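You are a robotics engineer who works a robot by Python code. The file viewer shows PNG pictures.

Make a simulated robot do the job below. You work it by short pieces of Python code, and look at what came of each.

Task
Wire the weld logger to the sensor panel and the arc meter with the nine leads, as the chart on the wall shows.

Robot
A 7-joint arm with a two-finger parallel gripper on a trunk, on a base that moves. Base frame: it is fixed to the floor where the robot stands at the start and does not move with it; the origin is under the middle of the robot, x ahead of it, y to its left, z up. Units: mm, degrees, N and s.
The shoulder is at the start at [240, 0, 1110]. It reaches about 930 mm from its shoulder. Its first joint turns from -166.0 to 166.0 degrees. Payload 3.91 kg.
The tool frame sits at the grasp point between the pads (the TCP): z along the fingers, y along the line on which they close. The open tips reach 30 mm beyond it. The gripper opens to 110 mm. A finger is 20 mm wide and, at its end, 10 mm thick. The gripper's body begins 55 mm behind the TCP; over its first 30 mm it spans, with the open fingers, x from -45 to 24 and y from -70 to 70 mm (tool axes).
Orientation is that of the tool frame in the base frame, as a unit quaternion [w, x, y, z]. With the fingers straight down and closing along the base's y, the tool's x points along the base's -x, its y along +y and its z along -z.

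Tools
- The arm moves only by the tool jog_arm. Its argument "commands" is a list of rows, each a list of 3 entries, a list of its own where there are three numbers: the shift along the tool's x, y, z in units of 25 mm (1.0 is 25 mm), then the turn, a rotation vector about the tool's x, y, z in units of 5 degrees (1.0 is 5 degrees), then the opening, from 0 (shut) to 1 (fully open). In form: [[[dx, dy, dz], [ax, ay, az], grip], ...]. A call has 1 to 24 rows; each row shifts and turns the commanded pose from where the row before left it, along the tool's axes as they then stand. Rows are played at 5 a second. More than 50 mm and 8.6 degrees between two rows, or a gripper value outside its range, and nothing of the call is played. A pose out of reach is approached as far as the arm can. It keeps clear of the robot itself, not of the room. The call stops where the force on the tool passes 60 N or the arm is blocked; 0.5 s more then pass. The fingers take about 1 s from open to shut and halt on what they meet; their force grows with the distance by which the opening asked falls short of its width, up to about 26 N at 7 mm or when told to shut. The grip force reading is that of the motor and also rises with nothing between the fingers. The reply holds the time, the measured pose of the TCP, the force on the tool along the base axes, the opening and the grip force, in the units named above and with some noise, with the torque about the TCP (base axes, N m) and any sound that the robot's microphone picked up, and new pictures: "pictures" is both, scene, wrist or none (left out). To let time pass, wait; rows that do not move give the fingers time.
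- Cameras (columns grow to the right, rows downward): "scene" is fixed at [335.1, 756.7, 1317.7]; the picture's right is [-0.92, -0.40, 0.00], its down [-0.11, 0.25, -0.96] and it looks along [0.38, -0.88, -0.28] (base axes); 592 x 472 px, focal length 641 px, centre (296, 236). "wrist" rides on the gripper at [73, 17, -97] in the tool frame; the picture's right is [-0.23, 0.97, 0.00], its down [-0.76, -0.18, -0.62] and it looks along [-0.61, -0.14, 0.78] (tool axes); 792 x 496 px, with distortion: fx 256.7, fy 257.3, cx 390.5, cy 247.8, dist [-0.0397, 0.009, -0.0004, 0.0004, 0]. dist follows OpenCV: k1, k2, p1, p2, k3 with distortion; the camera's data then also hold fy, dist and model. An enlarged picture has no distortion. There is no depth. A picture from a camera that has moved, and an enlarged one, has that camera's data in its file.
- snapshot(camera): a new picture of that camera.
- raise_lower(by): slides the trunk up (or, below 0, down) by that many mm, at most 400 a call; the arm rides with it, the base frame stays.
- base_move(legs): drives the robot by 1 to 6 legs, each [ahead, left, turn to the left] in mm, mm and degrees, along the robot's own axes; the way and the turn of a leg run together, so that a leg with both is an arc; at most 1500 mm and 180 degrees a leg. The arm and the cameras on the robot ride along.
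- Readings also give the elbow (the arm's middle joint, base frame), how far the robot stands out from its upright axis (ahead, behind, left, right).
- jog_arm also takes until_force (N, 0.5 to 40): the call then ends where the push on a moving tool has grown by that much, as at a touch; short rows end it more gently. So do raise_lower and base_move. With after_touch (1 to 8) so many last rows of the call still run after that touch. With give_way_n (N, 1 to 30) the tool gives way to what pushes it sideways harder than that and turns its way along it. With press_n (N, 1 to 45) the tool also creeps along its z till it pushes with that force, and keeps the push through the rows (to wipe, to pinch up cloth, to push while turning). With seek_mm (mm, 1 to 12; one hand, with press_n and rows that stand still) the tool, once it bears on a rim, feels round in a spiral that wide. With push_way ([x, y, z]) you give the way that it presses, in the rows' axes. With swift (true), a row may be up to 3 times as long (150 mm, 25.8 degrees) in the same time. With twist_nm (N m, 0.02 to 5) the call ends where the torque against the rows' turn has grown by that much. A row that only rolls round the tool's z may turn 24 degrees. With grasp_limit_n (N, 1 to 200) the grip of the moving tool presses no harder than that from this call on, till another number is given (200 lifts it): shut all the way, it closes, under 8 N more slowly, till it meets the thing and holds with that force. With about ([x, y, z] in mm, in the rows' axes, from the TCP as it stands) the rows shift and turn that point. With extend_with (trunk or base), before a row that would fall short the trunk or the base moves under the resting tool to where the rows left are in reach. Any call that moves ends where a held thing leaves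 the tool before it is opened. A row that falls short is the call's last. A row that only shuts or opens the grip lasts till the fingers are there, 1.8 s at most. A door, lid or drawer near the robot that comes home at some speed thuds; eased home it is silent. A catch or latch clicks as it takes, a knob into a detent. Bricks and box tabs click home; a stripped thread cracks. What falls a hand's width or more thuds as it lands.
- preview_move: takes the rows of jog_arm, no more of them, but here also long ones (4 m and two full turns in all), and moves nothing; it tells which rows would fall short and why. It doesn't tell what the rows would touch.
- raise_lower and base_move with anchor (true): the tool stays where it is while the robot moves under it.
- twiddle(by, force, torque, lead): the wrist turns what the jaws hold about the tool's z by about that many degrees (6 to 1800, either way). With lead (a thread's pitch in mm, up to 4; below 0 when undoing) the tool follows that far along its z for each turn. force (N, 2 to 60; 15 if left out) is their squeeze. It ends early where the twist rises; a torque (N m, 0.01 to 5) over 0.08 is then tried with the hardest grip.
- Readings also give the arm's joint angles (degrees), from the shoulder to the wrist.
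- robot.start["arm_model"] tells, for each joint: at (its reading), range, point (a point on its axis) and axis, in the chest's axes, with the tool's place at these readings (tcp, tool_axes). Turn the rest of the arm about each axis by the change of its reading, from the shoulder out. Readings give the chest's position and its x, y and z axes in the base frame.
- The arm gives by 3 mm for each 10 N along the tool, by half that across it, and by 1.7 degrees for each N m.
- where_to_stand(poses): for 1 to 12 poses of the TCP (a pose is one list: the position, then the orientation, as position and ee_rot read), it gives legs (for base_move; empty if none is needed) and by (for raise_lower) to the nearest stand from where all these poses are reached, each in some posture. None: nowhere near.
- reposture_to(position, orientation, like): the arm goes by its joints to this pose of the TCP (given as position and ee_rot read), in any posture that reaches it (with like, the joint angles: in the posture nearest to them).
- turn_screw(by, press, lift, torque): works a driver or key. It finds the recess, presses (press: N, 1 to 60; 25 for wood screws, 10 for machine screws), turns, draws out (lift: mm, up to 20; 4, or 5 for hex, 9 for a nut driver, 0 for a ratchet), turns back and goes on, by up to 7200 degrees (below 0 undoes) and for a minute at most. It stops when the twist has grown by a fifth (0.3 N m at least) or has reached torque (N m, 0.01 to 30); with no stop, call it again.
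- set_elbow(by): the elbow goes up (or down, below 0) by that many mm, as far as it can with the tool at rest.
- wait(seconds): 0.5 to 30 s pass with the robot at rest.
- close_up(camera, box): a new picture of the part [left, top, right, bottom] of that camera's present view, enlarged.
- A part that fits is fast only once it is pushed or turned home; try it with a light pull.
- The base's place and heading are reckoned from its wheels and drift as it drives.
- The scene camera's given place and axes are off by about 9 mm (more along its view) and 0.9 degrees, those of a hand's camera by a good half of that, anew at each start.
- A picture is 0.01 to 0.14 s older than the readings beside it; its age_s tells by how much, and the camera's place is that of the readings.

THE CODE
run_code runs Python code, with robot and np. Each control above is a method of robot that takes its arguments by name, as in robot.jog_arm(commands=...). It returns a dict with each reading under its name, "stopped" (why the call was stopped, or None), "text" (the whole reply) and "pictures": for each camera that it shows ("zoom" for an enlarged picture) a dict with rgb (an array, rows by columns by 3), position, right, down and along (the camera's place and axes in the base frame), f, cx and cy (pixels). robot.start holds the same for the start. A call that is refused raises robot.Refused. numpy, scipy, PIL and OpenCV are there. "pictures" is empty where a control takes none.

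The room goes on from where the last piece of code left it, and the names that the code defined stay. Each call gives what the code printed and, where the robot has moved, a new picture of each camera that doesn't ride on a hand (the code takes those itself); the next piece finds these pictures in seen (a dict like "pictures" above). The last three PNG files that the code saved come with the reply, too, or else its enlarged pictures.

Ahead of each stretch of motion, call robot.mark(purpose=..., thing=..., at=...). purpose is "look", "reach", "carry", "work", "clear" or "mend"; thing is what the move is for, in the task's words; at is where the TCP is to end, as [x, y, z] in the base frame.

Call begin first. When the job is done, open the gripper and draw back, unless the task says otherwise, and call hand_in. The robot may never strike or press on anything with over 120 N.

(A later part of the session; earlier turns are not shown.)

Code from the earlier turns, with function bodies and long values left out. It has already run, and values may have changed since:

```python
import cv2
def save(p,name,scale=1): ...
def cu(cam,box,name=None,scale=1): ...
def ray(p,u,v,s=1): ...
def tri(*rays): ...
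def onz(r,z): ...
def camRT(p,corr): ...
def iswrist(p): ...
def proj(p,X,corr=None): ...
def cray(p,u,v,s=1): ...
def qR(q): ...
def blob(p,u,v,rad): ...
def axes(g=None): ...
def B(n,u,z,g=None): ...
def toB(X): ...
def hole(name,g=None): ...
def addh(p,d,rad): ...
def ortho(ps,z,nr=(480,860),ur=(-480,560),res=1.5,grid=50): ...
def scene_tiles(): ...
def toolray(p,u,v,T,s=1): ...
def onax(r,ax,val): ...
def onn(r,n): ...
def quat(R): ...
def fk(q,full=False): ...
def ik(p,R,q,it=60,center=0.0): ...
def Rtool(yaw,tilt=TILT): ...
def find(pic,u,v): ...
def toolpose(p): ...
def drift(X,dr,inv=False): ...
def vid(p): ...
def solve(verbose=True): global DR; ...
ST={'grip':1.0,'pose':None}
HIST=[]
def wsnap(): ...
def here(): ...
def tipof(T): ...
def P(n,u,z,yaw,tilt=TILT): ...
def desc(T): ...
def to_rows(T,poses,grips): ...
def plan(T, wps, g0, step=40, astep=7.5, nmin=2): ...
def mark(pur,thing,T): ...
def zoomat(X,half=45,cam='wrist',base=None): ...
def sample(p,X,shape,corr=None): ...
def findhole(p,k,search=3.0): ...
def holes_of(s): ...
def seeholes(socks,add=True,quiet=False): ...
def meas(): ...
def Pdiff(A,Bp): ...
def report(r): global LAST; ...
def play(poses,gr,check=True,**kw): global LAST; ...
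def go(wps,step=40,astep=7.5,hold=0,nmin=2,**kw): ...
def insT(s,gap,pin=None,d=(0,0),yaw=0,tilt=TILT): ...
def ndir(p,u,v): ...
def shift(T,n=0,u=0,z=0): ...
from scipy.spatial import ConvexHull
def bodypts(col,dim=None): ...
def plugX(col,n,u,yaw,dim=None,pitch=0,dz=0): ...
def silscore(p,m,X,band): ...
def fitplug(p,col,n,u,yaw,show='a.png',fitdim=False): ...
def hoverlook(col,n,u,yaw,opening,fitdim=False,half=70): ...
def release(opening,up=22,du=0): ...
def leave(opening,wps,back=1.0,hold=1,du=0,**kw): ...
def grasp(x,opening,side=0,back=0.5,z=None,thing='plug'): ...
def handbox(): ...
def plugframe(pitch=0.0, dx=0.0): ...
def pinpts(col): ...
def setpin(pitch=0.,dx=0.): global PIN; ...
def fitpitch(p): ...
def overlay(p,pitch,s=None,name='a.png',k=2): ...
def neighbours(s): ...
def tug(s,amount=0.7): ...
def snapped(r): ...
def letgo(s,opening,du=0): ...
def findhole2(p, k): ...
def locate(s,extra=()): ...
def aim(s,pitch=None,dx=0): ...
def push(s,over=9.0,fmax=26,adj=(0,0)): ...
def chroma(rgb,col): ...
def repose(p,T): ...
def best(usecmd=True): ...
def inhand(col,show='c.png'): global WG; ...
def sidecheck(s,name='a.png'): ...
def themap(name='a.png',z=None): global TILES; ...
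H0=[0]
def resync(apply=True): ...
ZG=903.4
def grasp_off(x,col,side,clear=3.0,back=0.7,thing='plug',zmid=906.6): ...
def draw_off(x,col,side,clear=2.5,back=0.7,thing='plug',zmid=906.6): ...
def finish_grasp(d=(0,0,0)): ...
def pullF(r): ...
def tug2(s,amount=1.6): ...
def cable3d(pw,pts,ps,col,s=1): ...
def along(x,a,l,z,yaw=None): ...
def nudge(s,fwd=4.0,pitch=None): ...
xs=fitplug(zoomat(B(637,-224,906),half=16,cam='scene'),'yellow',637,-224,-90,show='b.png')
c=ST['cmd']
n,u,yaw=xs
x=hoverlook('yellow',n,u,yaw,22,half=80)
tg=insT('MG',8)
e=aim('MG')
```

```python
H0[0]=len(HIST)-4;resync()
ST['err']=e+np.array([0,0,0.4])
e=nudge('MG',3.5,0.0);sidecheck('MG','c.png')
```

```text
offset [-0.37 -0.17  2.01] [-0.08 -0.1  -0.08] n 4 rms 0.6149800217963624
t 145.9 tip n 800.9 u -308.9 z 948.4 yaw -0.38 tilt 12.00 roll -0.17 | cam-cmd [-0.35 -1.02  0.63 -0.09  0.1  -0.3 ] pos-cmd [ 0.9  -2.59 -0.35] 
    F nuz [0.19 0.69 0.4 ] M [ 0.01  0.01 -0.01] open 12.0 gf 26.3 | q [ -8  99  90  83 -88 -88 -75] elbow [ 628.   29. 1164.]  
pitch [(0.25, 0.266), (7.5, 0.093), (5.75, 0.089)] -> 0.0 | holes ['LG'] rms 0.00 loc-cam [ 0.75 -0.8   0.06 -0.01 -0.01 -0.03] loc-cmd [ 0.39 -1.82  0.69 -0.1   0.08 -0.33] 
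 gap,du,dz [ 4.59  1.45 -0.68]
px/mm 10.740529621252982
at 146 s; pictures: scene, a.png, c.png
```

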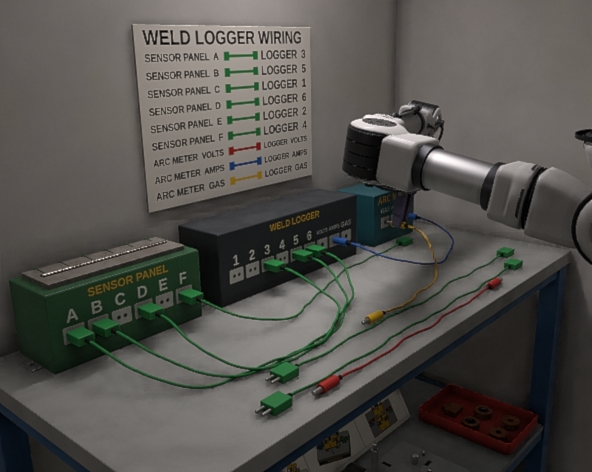

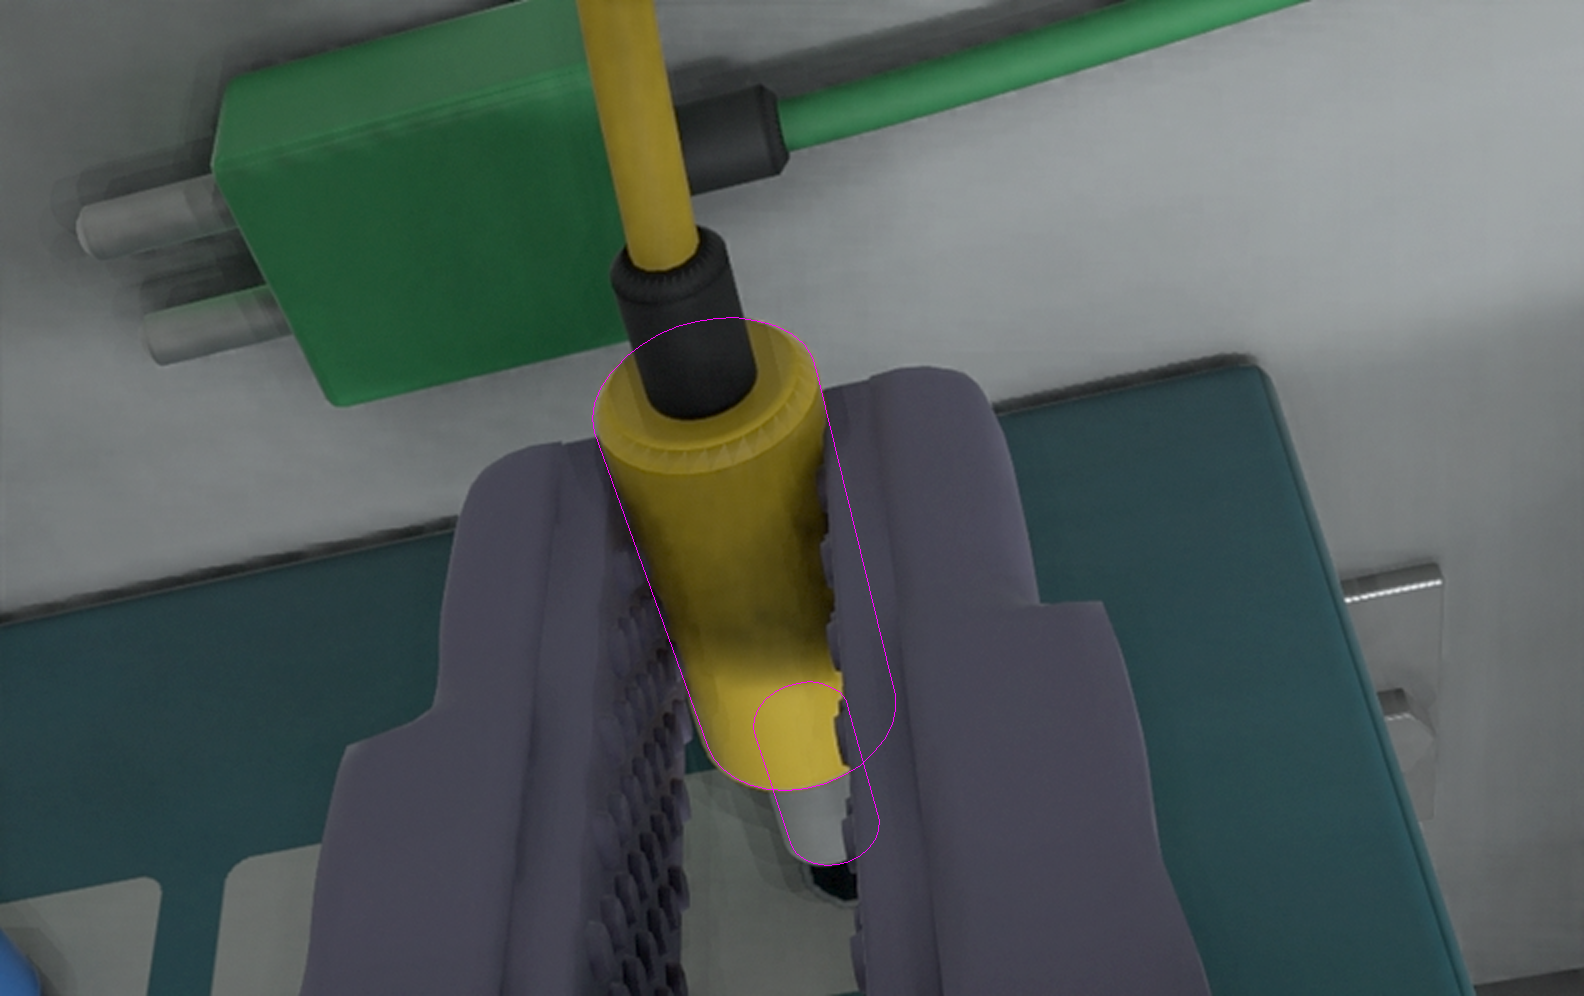

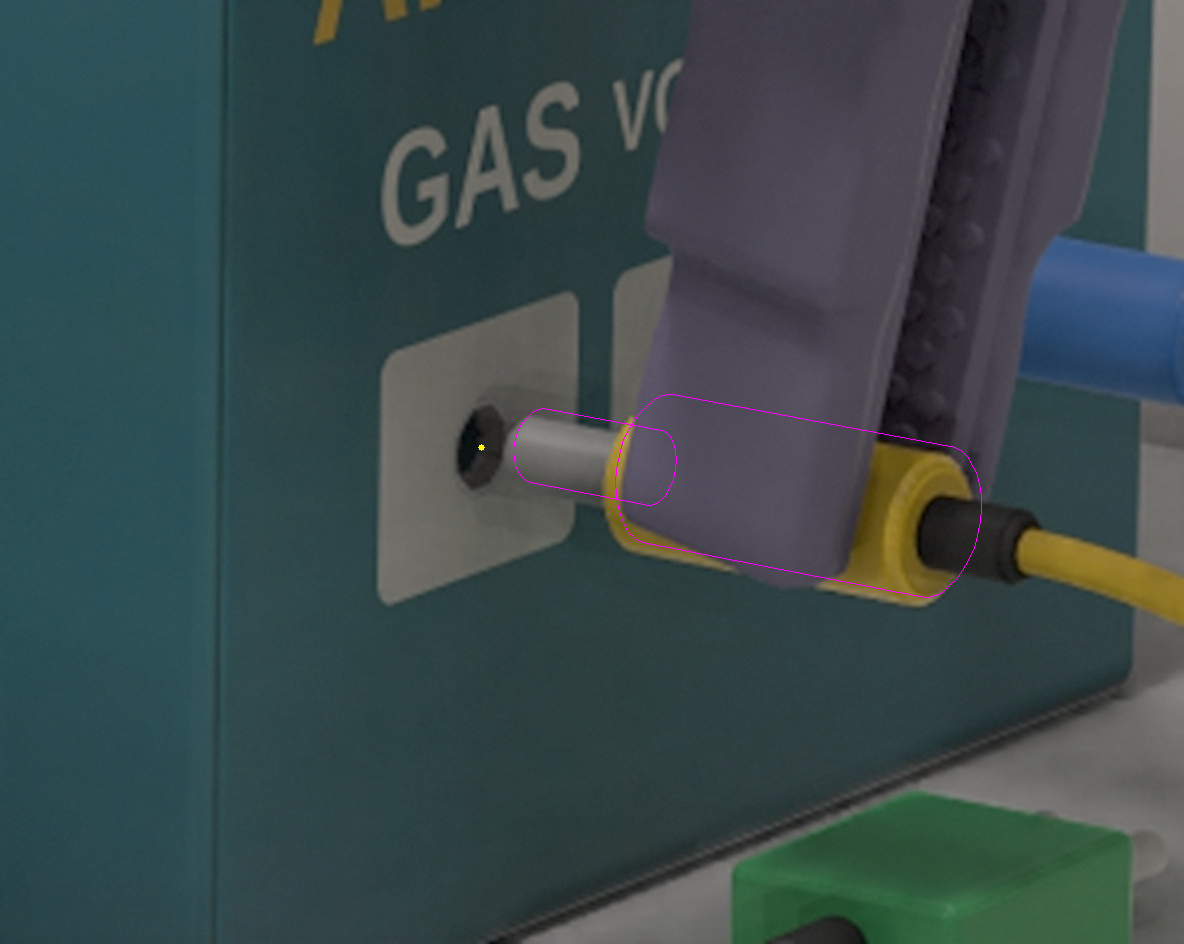

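```python
def rimview(s,T=None,name='a.png',rad=(3.6,4.3)):
    T=T or ST['loc'];p=repose(cu('wrist',[365,210,445,275]),T);k=1.5
    im=cv2.resize(np.uint8(255*(p['rgb']/255.)**.7),None,fx=k,fy=k,interpolation=cv2.INTER_CUBIC);N,U=axes();a=np.linspace(0,2*np.pi,36)
    for r_ in rad:
        X=hole(s)+r_*(np.cos(a)[:,None]*U+np.sin(a)[:,None]*np.array([0,0,1.]))
        for q in proj(p,X)*k: cv2.circle(im,tuple(np.int32(q)),1,(255,255,0),-1)
    c,R=plugframe(ST['pitch'])
    for pts in pinpts(ST['col']):
        uv=proj(p,T[0]+(c+pts@R.T)@T[1].T);cv2.polylines(im,[np.int32(uv[ConvexHull(uv).vertices]*k)],True,(255,0,255),1)
    save(im,name);o=proj(p,hole(s))*k
    print('centre',o,'per mm n',proj(p,hole(s)+N)*k-o,'u',proj(p,hole(s)+U)*k-o,'z',proj(p,hole(s)+[0,0,1])*k-o)
rimview('MG')
```

```text
centre [637.46 498.55] per mm n [ 3.14 10.43] u [17.44 -3.15] z [ 1.6  14.01]
at 146 s; pictures: a.png
```

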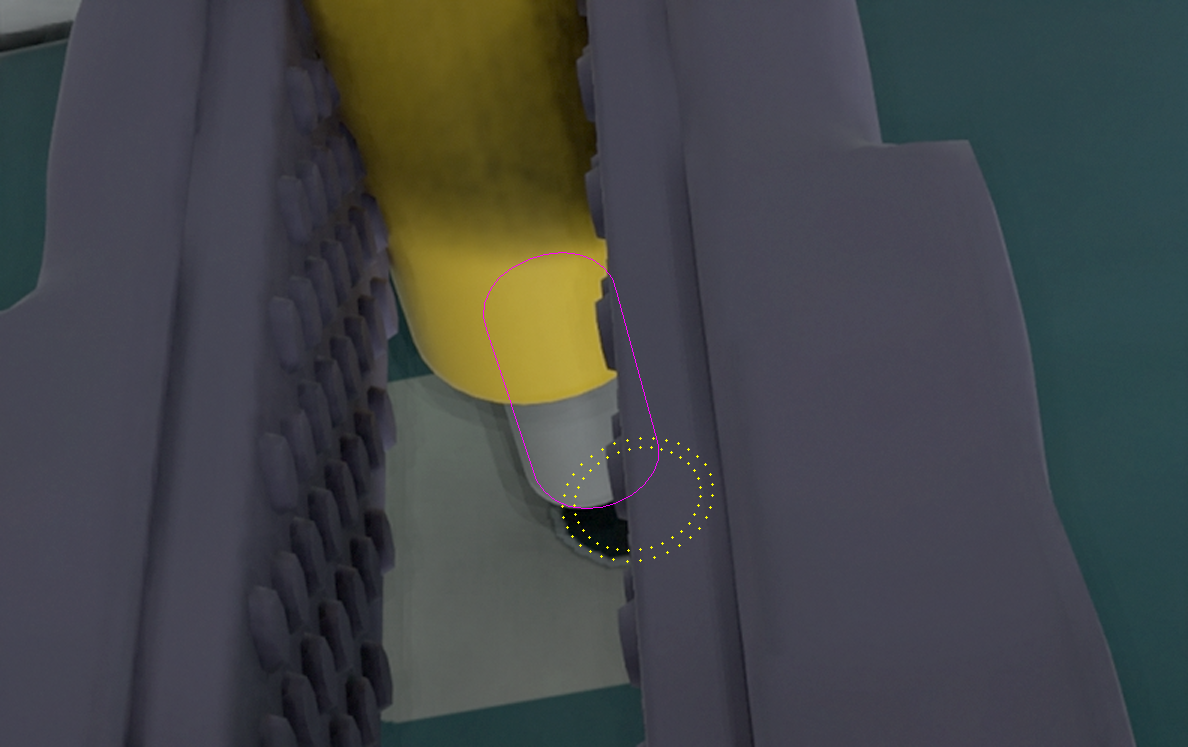

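```python
r=push('MG',over=8,fmax=32,adj=(-0.1,0.3))
if snapped(r): r=tug2('MG')
save(handbox(),'a.png',1.5)
xs=fitplug(zoomat(B(610,50,906),half=24,cam='scene'),'yellow',610,50,90,show='b.png');themap('c.png')
```

```text
t 147.6 tip n 818.3 u -308.2 z 948.3 yaw -0.10 tilt 11.21 roll 0.09 | cam-cmd [-9.53 -0.73  0.55  0.17  0.89 -0.03] pos-cmd [-7.85  0.66  0.31] 
    F nuz [-17.32   1.15   3.1 ] M [0.08 0.25 0.1 ] open 12.0 gf 25.8 | q [ -7  98  90  78 -88 -88 -72] elbow [ 630.   21. 1162.]  ['heard: snap']
pin depth 12.9
t 148.5 tip n 819.6 u -308.3 z 949.2 yaw 0.17 tilt 12.33 roll -0.17 | cam-cmd [ 2.36 -0.84  1.43 -0.09 -0.23  0.25] pos-cmd [ 2.69 -0.63 -0.96] 
    F nuz [ 3.47 -1.28  1.6 ] M [-0.04 -0.17 -0.02] open 12.0 gf 25.6 | q [ -7  99  91  80 -88 -87 -73] elbow [ 632.   25. 1167.]  ['mean force: [3.28, -2.04, 2.04]']
moved back -0.6
PULL 3.8
plug yellow [609.16  52.29  89.35] score 0.74
at 149 s; pictures: scene, a.png, b.png, c.png
```

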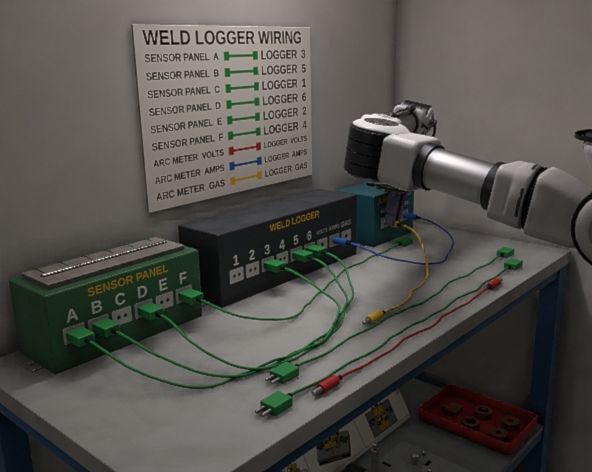

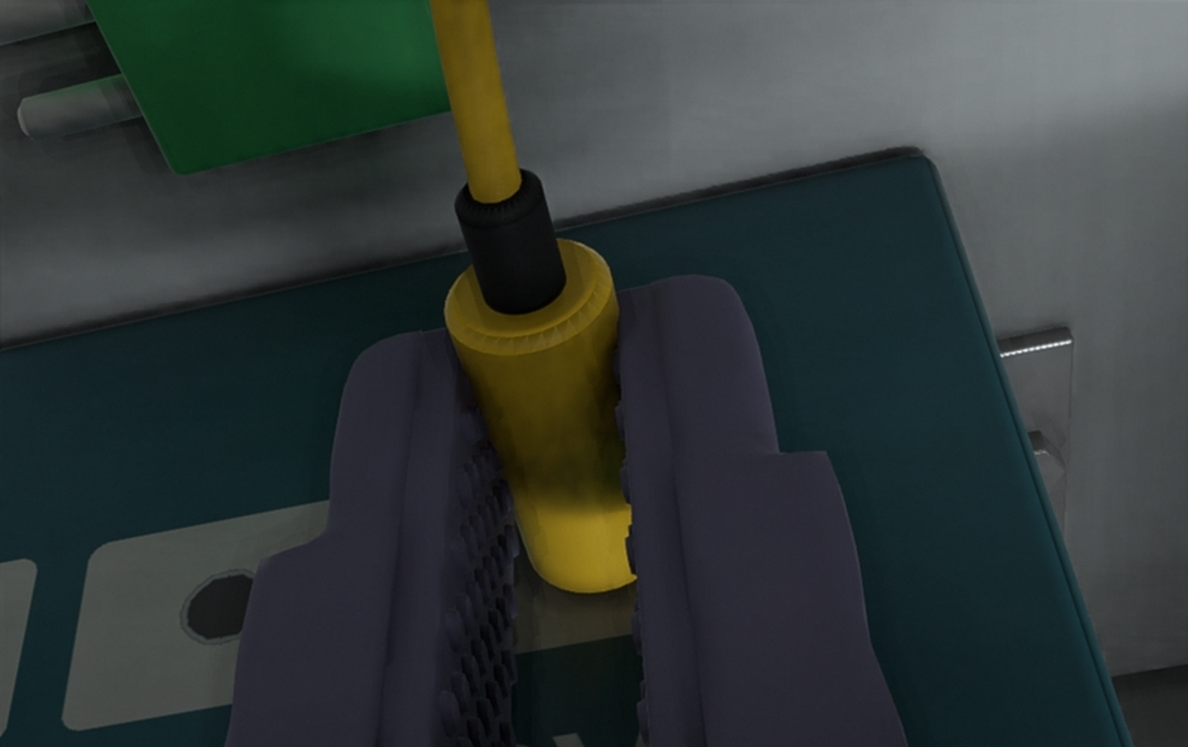

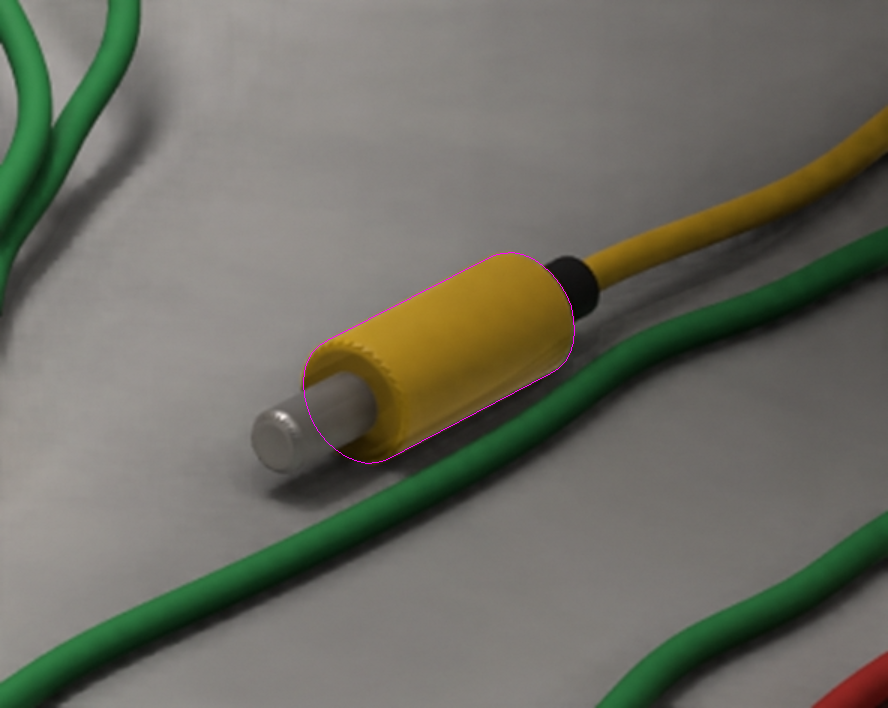

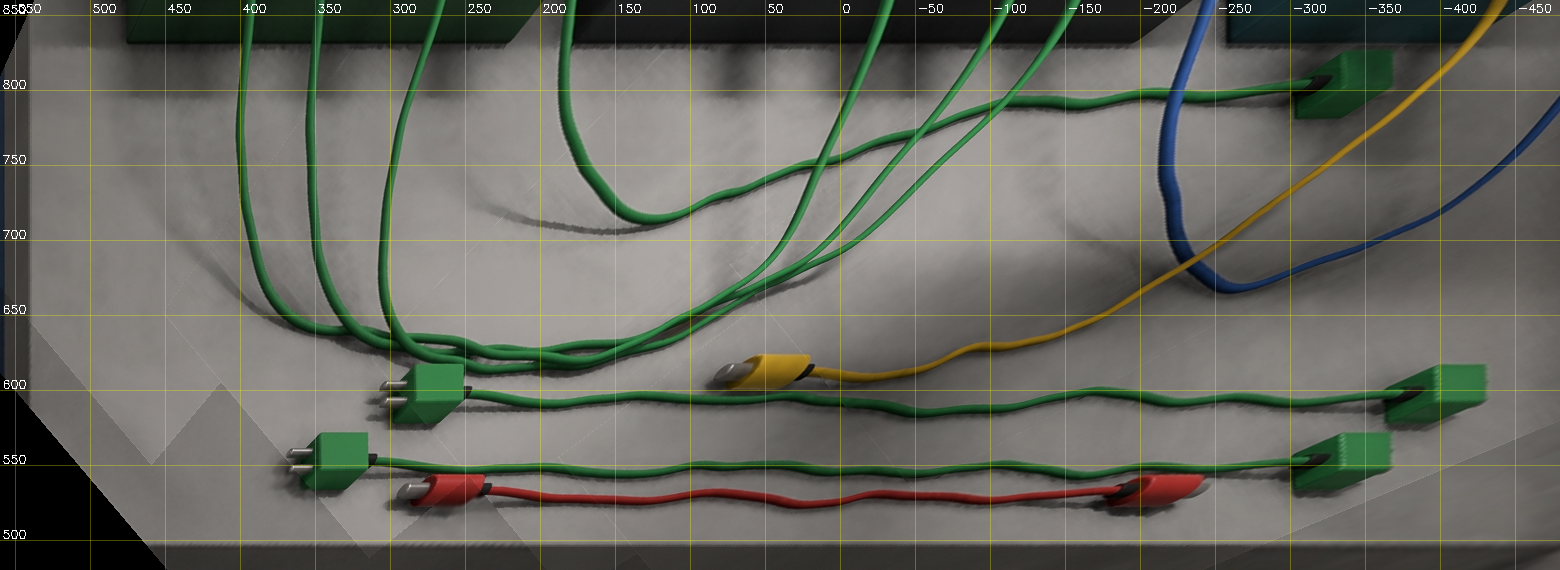

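```python
letgo('MG',22)
c=ST['cmd'];ST['thing']='yellow lead, left plug';n,u,yaw=xs
mark('reach',ST['thing'],P(n+10,u,ZG,yaw))
r=go([(shift(c,n=-6,z=28),22),(P(745,-215,992,25),28),(P(645,10,972,78),37),(P(n+10,u-3,942,yaw),39)],hold=1,step=45)
x=hoverlook('yellow',n,u,yaw,22,half=80)
```

```text
t 149.5 tip n 817.8 u -307.3 z 946.6 yaw 0.10 tilt 11.93 roll -0.14 | cam-cmd [-0.49  0.11 -1.16 -0.06  0.17  0.18] pos-cmd [-0.5  -0.48 -1.21] 
    F nuz [ 0.47  0.16 -0.2 ] M [-0.02  0.02  0.02] open 21.8 gf 0.1 | q [ -7  99  91  80 -88 -87 -73] elbow [ 629.   24. 1165.]  
t 152.8 tip n 616.6 u 49.6 z 939.3 yaw 89.75 tilt 12.01 roll -0.28 | cam-cmd [-2.51  0.35 -2.71  0.01 -0.28  0.4 ] pos-cmd [-1.59  0.93 -2.56] 
    F nuz [ 0.19 -0.25  0.4 ] M [-0.01  0.01  0.02] open 39.2 gf 0.0 | q [ -66  104   86  133  -99  -94 -157] elbow [ 444.  317. 1198.]  
plug yellow [607.66  52.18  89.71] score 0.73
at 153 s; pictures: scene, a.png
```

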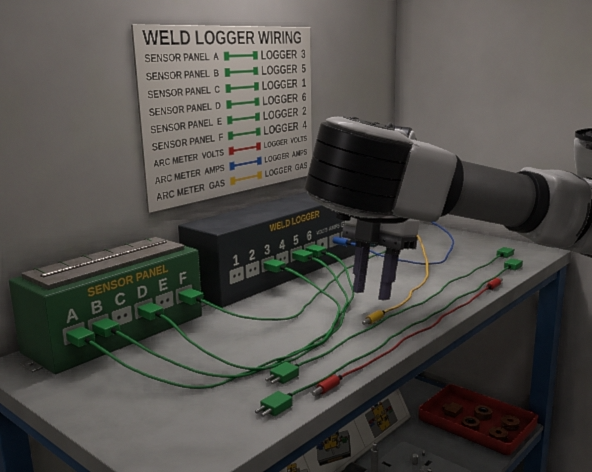

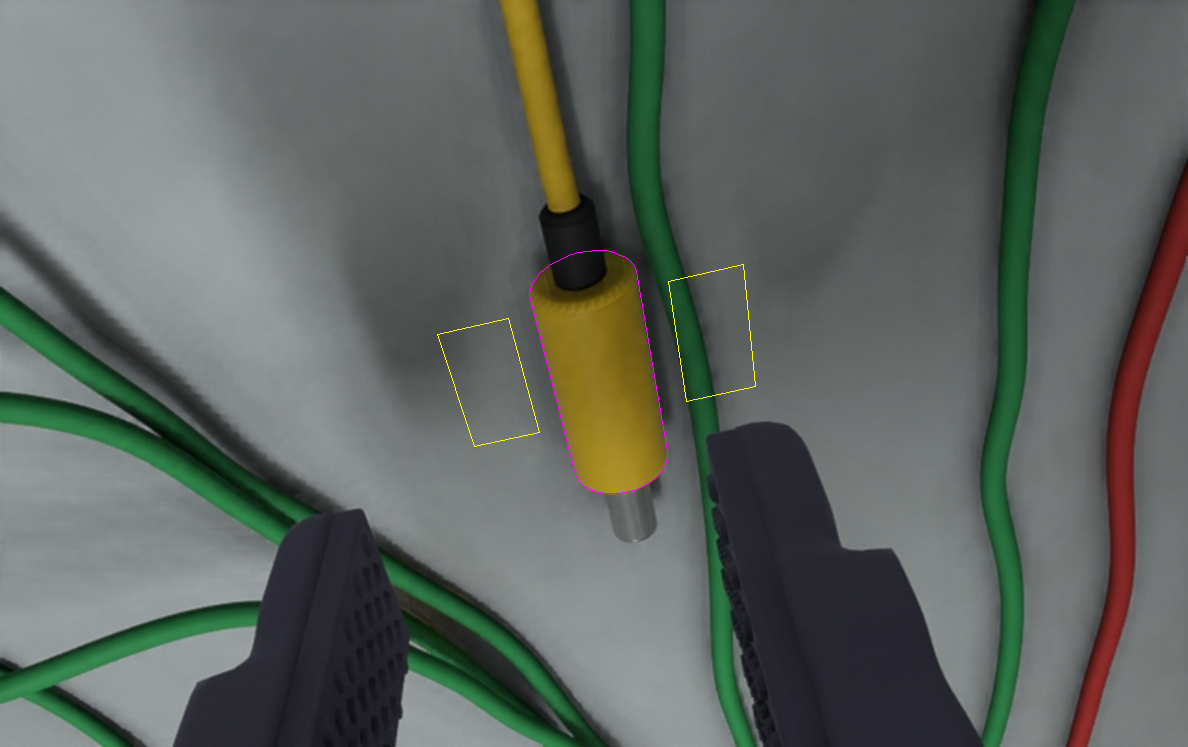

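```python
H0[0]=len(HIST)-1;resync()
r=draw_off(x,'yellow',-10,clear=2.8,thing='yellow lead, left plug',zmid=906.6)
```

```text
offset [-2.    0.62 -2.45] [ 0.01 -0.19  0.28] n 1 rms 0.5053614395440225
t 154.9 tip n 619.0 u 51.6 z 908.2 yaw 89.52 tilt 11.74 roll 0.17 | cam-cmd [ 1.38  0.15  1.59 -0.26  0.17 -0.19] pos-cmd [0.61 0.16 1.43] 
    F nuz [ 0.19 -0.89  0.4 ] M [-0.03  0.01  0.01] open 17.1 gf 0.1 | q [ -65  102   90  134  -94  -93 -157] elbow [ 448.  322. 1186.]
at 155 s; pictures: scene, a.png
```

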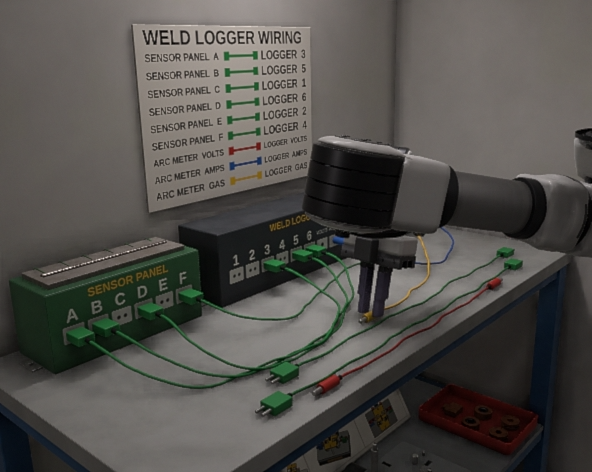

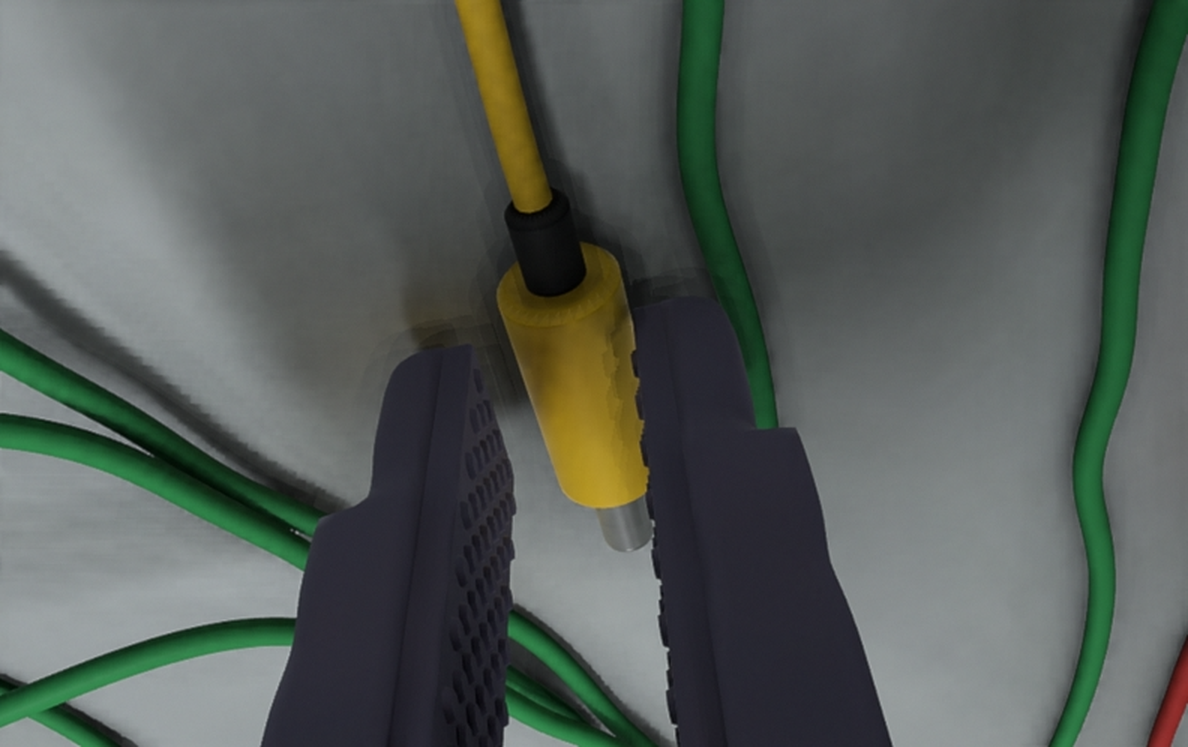

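```python
r=finish_grasp((0,0,-0.7));inhand('yellow');print(ST['cmd'])
```

```text
t 155.8 tip n 616.3 u 51.9 z 906.2 yaw 89.52 tilt 11.67 roll 0.32 | cam-cmd [-1.38  0.47  3.52 -0.33  0.33 -0.18] pos-cmd [ 0.12 -2.03  2.82] 
    F nuz [-0.   -0.95  0.9 ] M [-0.03  0.01  0.  ] open 11.9 gf 25.9 | q [ -65  103   90  134  -95  -92 -158] elbow [ 451.  318. 1187.]  
in hand [0.69 0.18] score 0.42 centre [-1.06  0.19 28.25] pin [-29.77   0.19  34.36]
(array([ 600.84, -149.97,  932.04]), array([[-0.31, -0.95,  0.07],
       [-0.93,  0.32,  0.2 ],
       [-0.21,  0.  , -0.98]]))
at 156 s; pictures: scene, c.png
```

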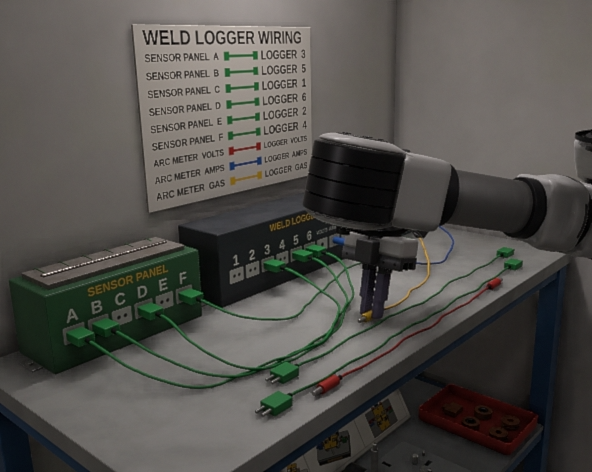

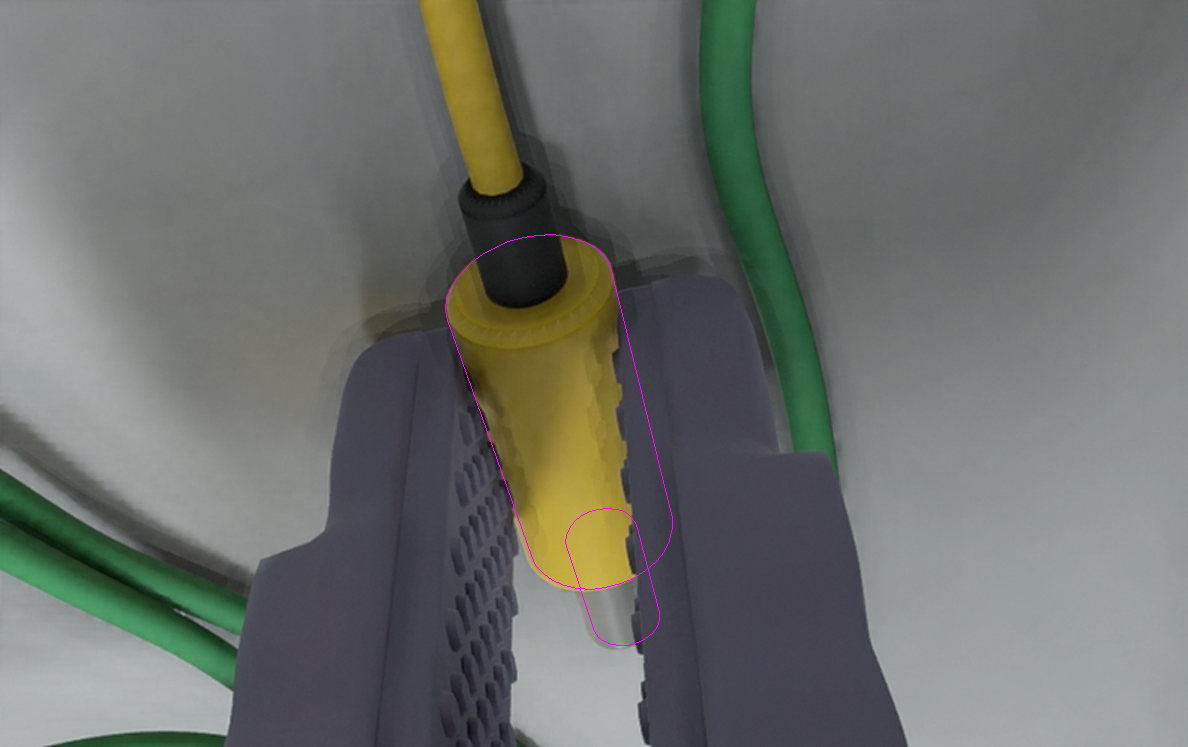

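```python
H0[0]=len(HIST)-3;resync()
tg=insT('LG',8);mark('carry',ST['thing']+' to logger GAS',tg)
r=go([(P(620,42,930,86),0),(P(660,-40,972,60),0),(P(735,-140,982,24),0),(P(784,-167,959,3),0),(tg,0)],hold=1,step=38)
themap('b.png');e=aim('LG');sidecheck('LG','c.png')
```

```text
offset [ 0.14 -0.09  1.49] [-0.17  0.12 -0.07] n 3 rms 0.863867567372593
t 159.2 tip n 798.4 u -170.6 z 947.9 yaw -0.37 tilt 11.57 roll 0.18 | cam-cmd [-0.11 -2.12 -0.18  0.18  0.42 -0.37] pos-cmd [-0.28 -1.95 -1.48] 
    F nuz [ 0.1   0.66 -1.3 ] M [ 0.03  0.02 -0.01] open 11.9 gf 25.9 | q [-29  99  87  99 -88 -88 -70] elbow [ 601.  158. 1164.]  
pitch [(0.75, 0.1), (10.25, 0.06), (8.0, 0.039)] -> 0.75 | holes ['4l', '4r', 'LV', 'MV'] rms 0.02 loc-cam [ 1.06 -0.46 -0.03  0.08 -0.02  0.04] loc-cmd [ 0.95 -2.59 -0.21  0.25  0.41 -0.33] 
 gap,du,dz [7.04 2.77 0.02]
px/mm 11.648490456360523
at 159 s; pictures: scene, b.png, a.png, c.png
```

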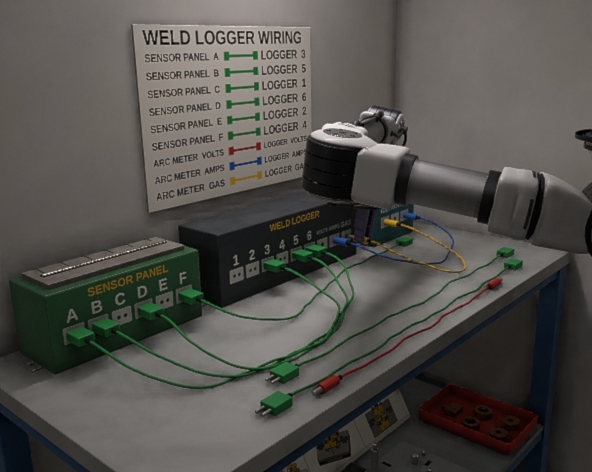

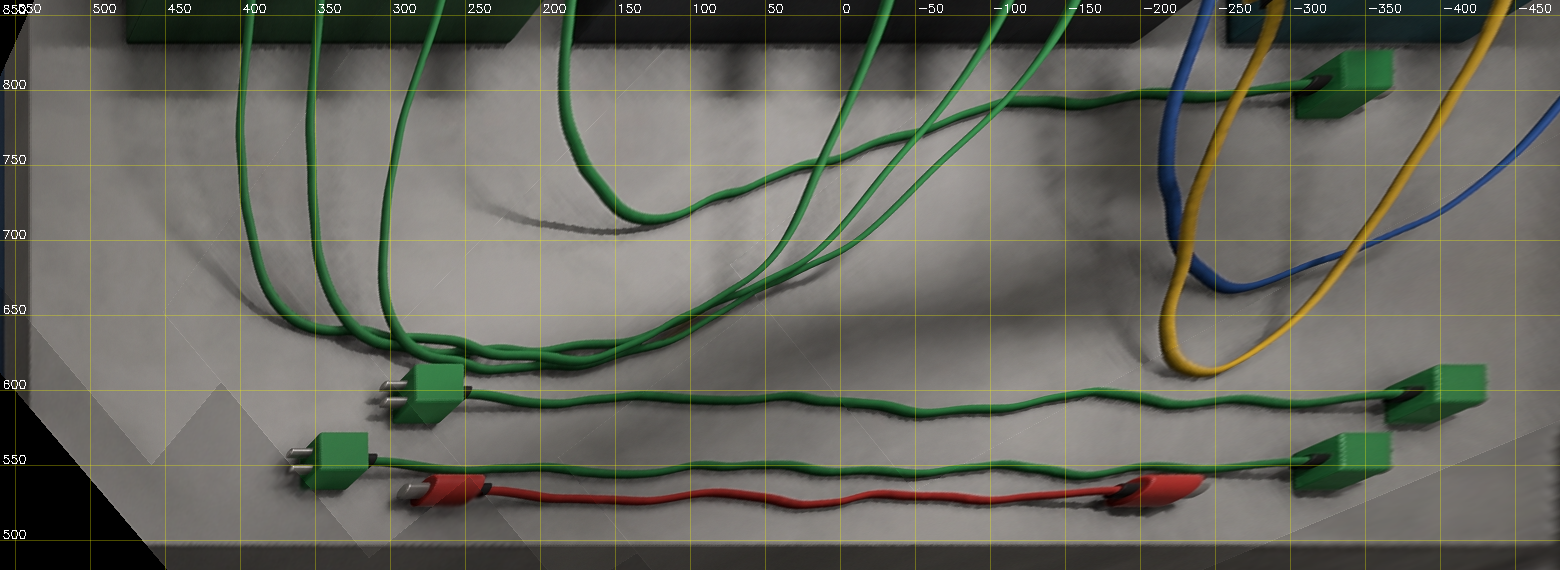

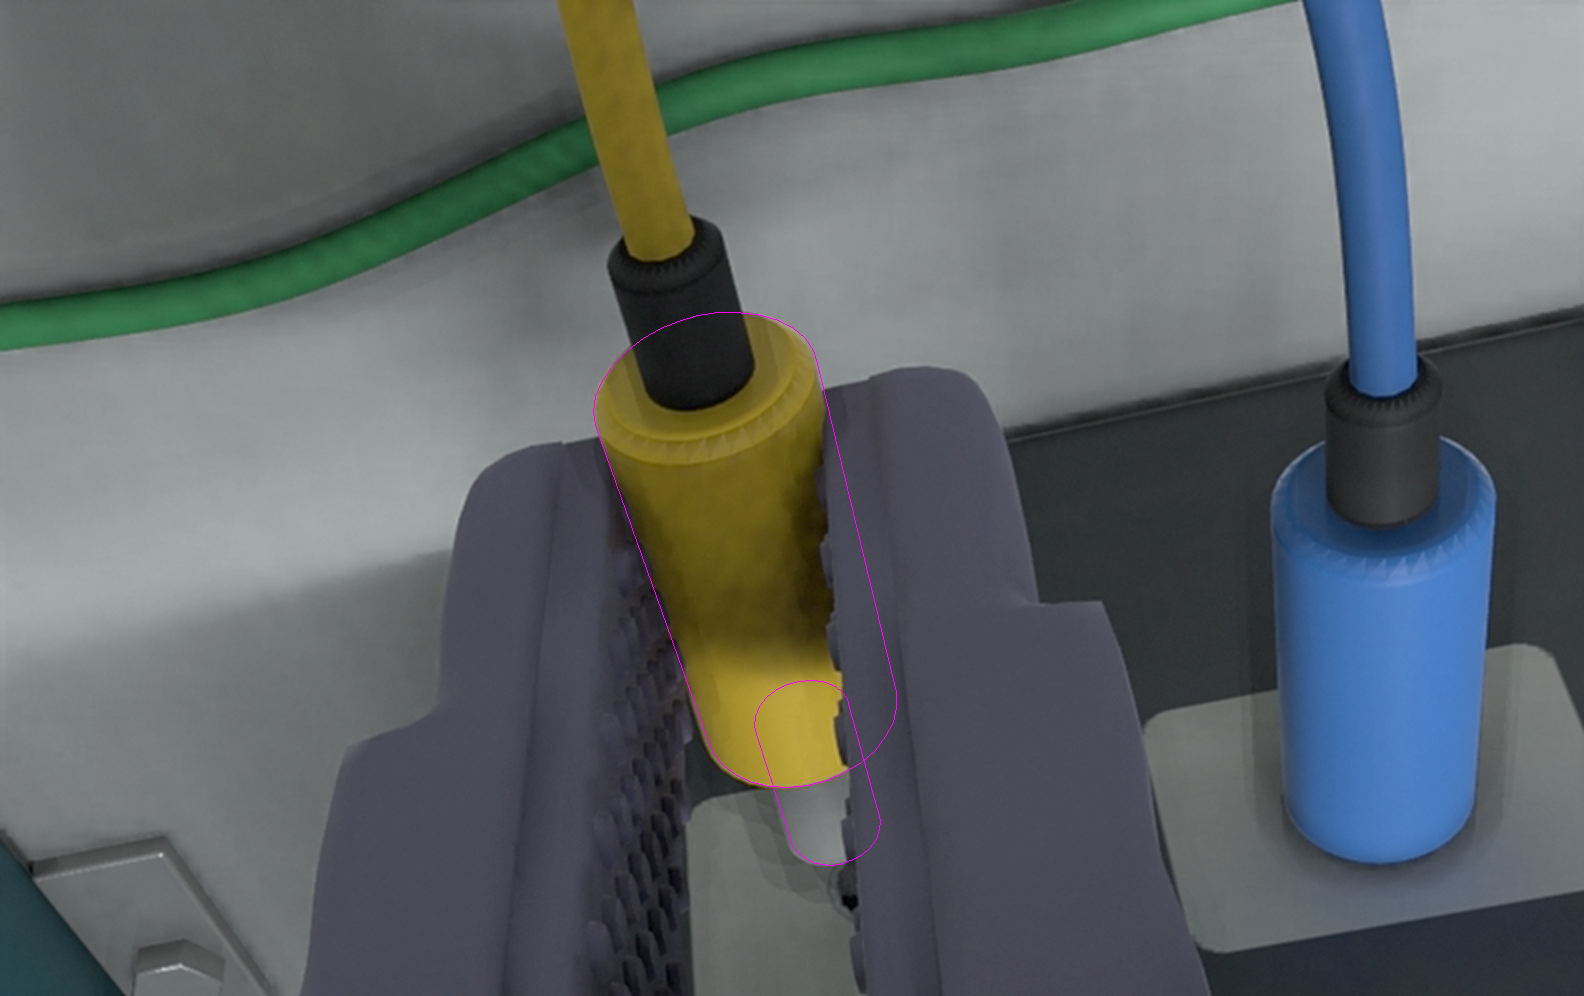

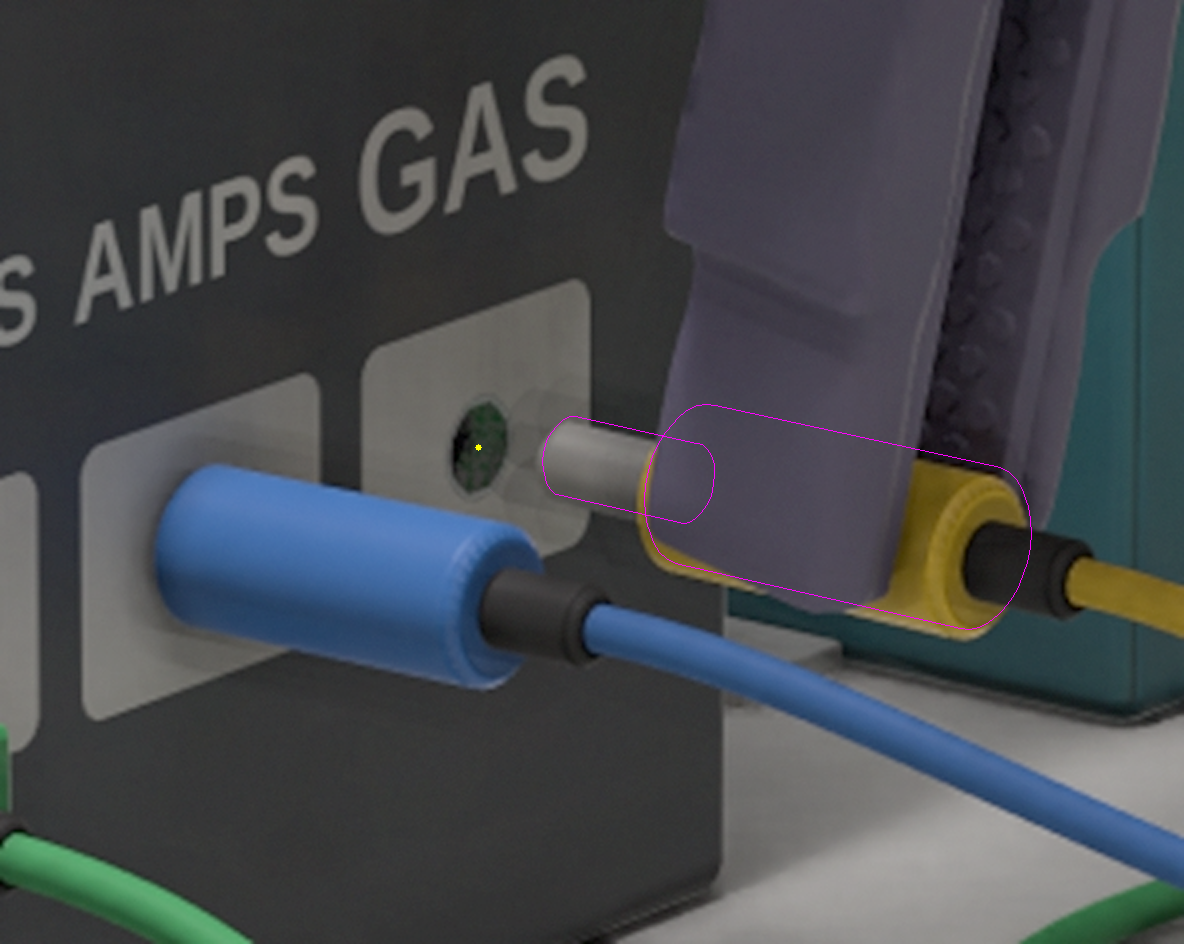

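```python
ST['err']=e+np.array([0,0.2,0.6])
e=nudge('LG',3.0,0.5);rimview('LG');sidecheck('LG','c.png')
```

```text
t 159.6 tip n 801.7 u -168.0 z 947.2 yaw -0.22 tilt 11.61 roll 0.24 | cam-cmd [ 0.18 -1.21 -1.45  0.24  0.39 -0.22] pos-cmd [-0.39 -2.46 -1.  ] 
    F nuz [-0.16  0.47  0.1 ] M [ 0.   -0.04  0.03] open 11.9 gf 26.3 | q [-29  99  87  99 -88 -88 -70] elbow [ 597.  158. 1164.]  
pitch [(1.25, 0.238), (10.25, 0.099), (9.0, 0.093)] -> 0.5 | holes ['4l', '4r', 'LV', 'MV'] rms 0.01 loc-cam [ 0.08 -0.75  0.67  0.01 -0.02 -0.07] loc-cmd [ 0.27 -1.96 -0.78  0.25  0.37 -0.28] 
 gap,du,dz [4.72 0.44 0.19]
centre [623.14 513.7 ] per mm n [ 3.19 10.49] u [17.47 -3.23] z [ 1.66 14.02]
px/mm 11.648490456360523
at 160 s; pictures: scene, a.png, c.png
```

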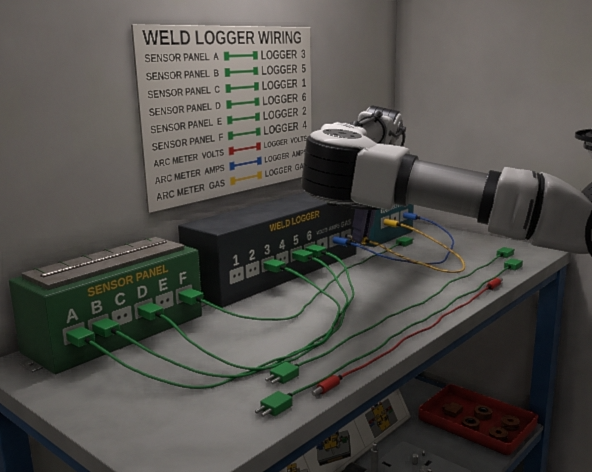

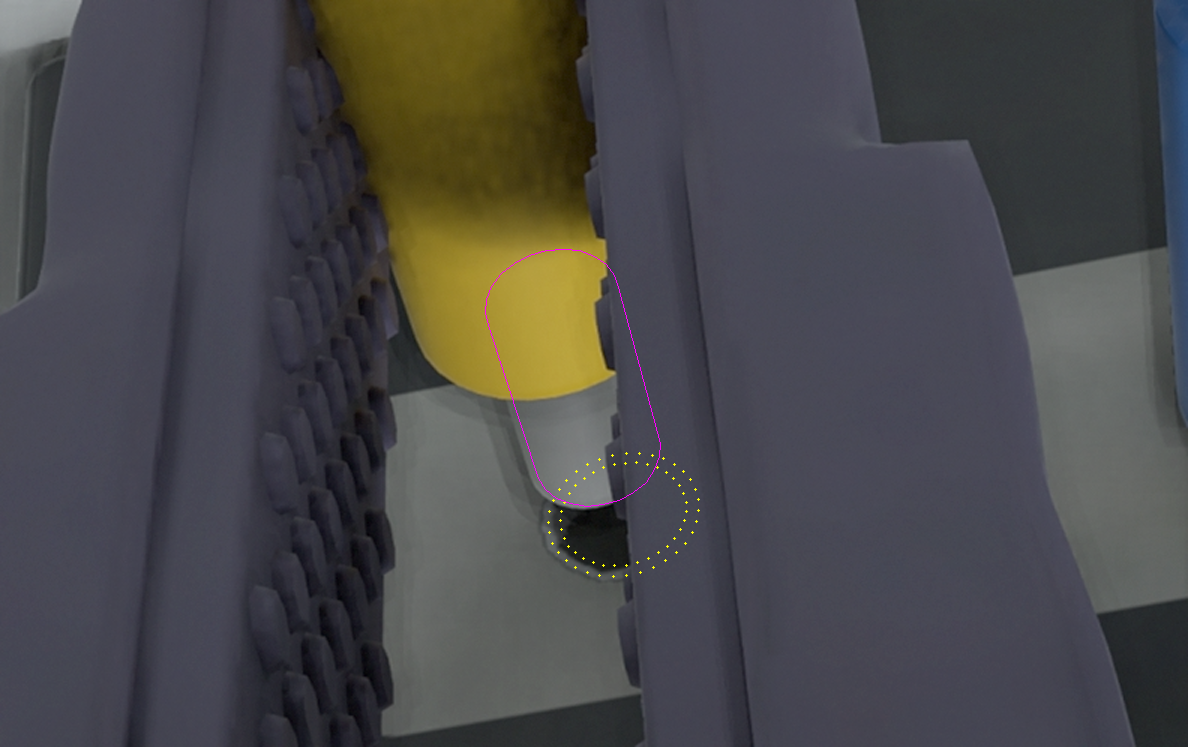

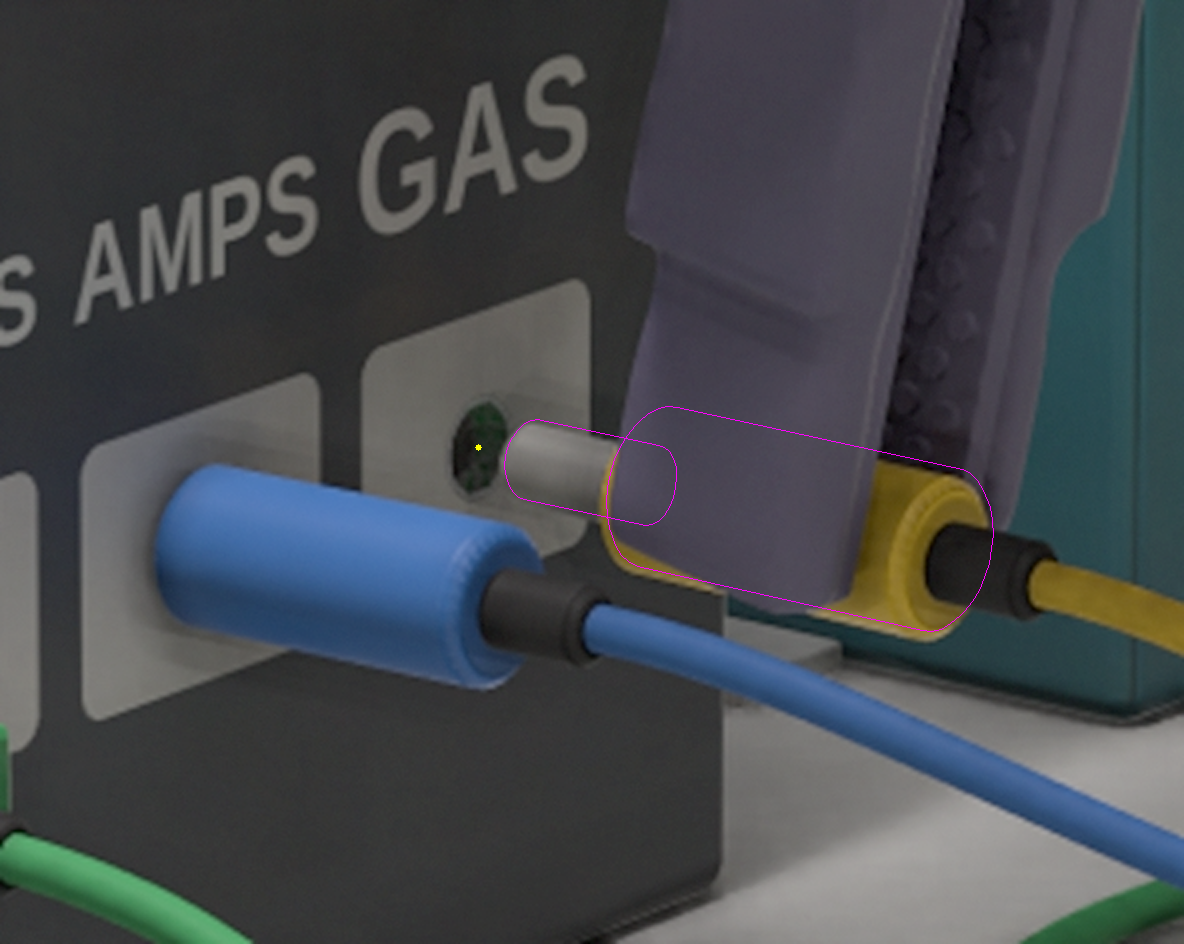

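```python
r=push('LG',over=8,fmax=32,adj=(0.55,0.55))
if snapped(r): r=tug2('LG')
save(handbox(),'a.png',1.5)
xr=fitplug(zoomat(B(530,-201,906),half=20,cam='scene'),'red',530,-201,-90,show='b.png')
xl=fitplug(zoomat(B(531,263,906),half=32,cam='scene'),'red',531,263,90,show='c.png')
```

```text
t 161.4 tip n 818.5 u -168.0 z 949.7 yaw -0.08 tilt 10.64 roll 0.68 | cam-cmd [-9.58 -1.25  0.73  0.68  1.36 -0.07] pos-cmd [-8.39 -0.32  0.77] 
    F nuz [-23.41   6.2    2.4 ] M [0.16 0.5  0.21] open 11.9 gf 26.1 | q [-27  98  88  93 -88 -89 -67] elbow [ 605.  146. 1163.]  ['heard: snap']
pin depth 12.7
t 162.3 tip n 819.2 u -167.5 z 949.5 yaw -0.11 tilt 12.32 roll 0.40 | cam-cmd [ 2.02 -0.68  0.55  0.4  -0.32 -0.11] pos-cmd [ 2.49 -0.29 -0.07] 
    F nuz [ 4.99 -0.46  0.9 ] M [-0.   -0.16 -0.05] open 11.9 gf 25.9 | q [-28  99  88  96 -88 -87 -68] elbow [ 603.  155. 1162.]  ['mean force: [3.2, -1.72, 0.75]']
moved back -0.4
PULL 3.6
plug red [ 530.64 -203.95  -89.82] score 0.77
plug red [530.69 264.63  89.69] score 0.76
at 162 s; pictures: scene, a.png, b.png, c.png
```

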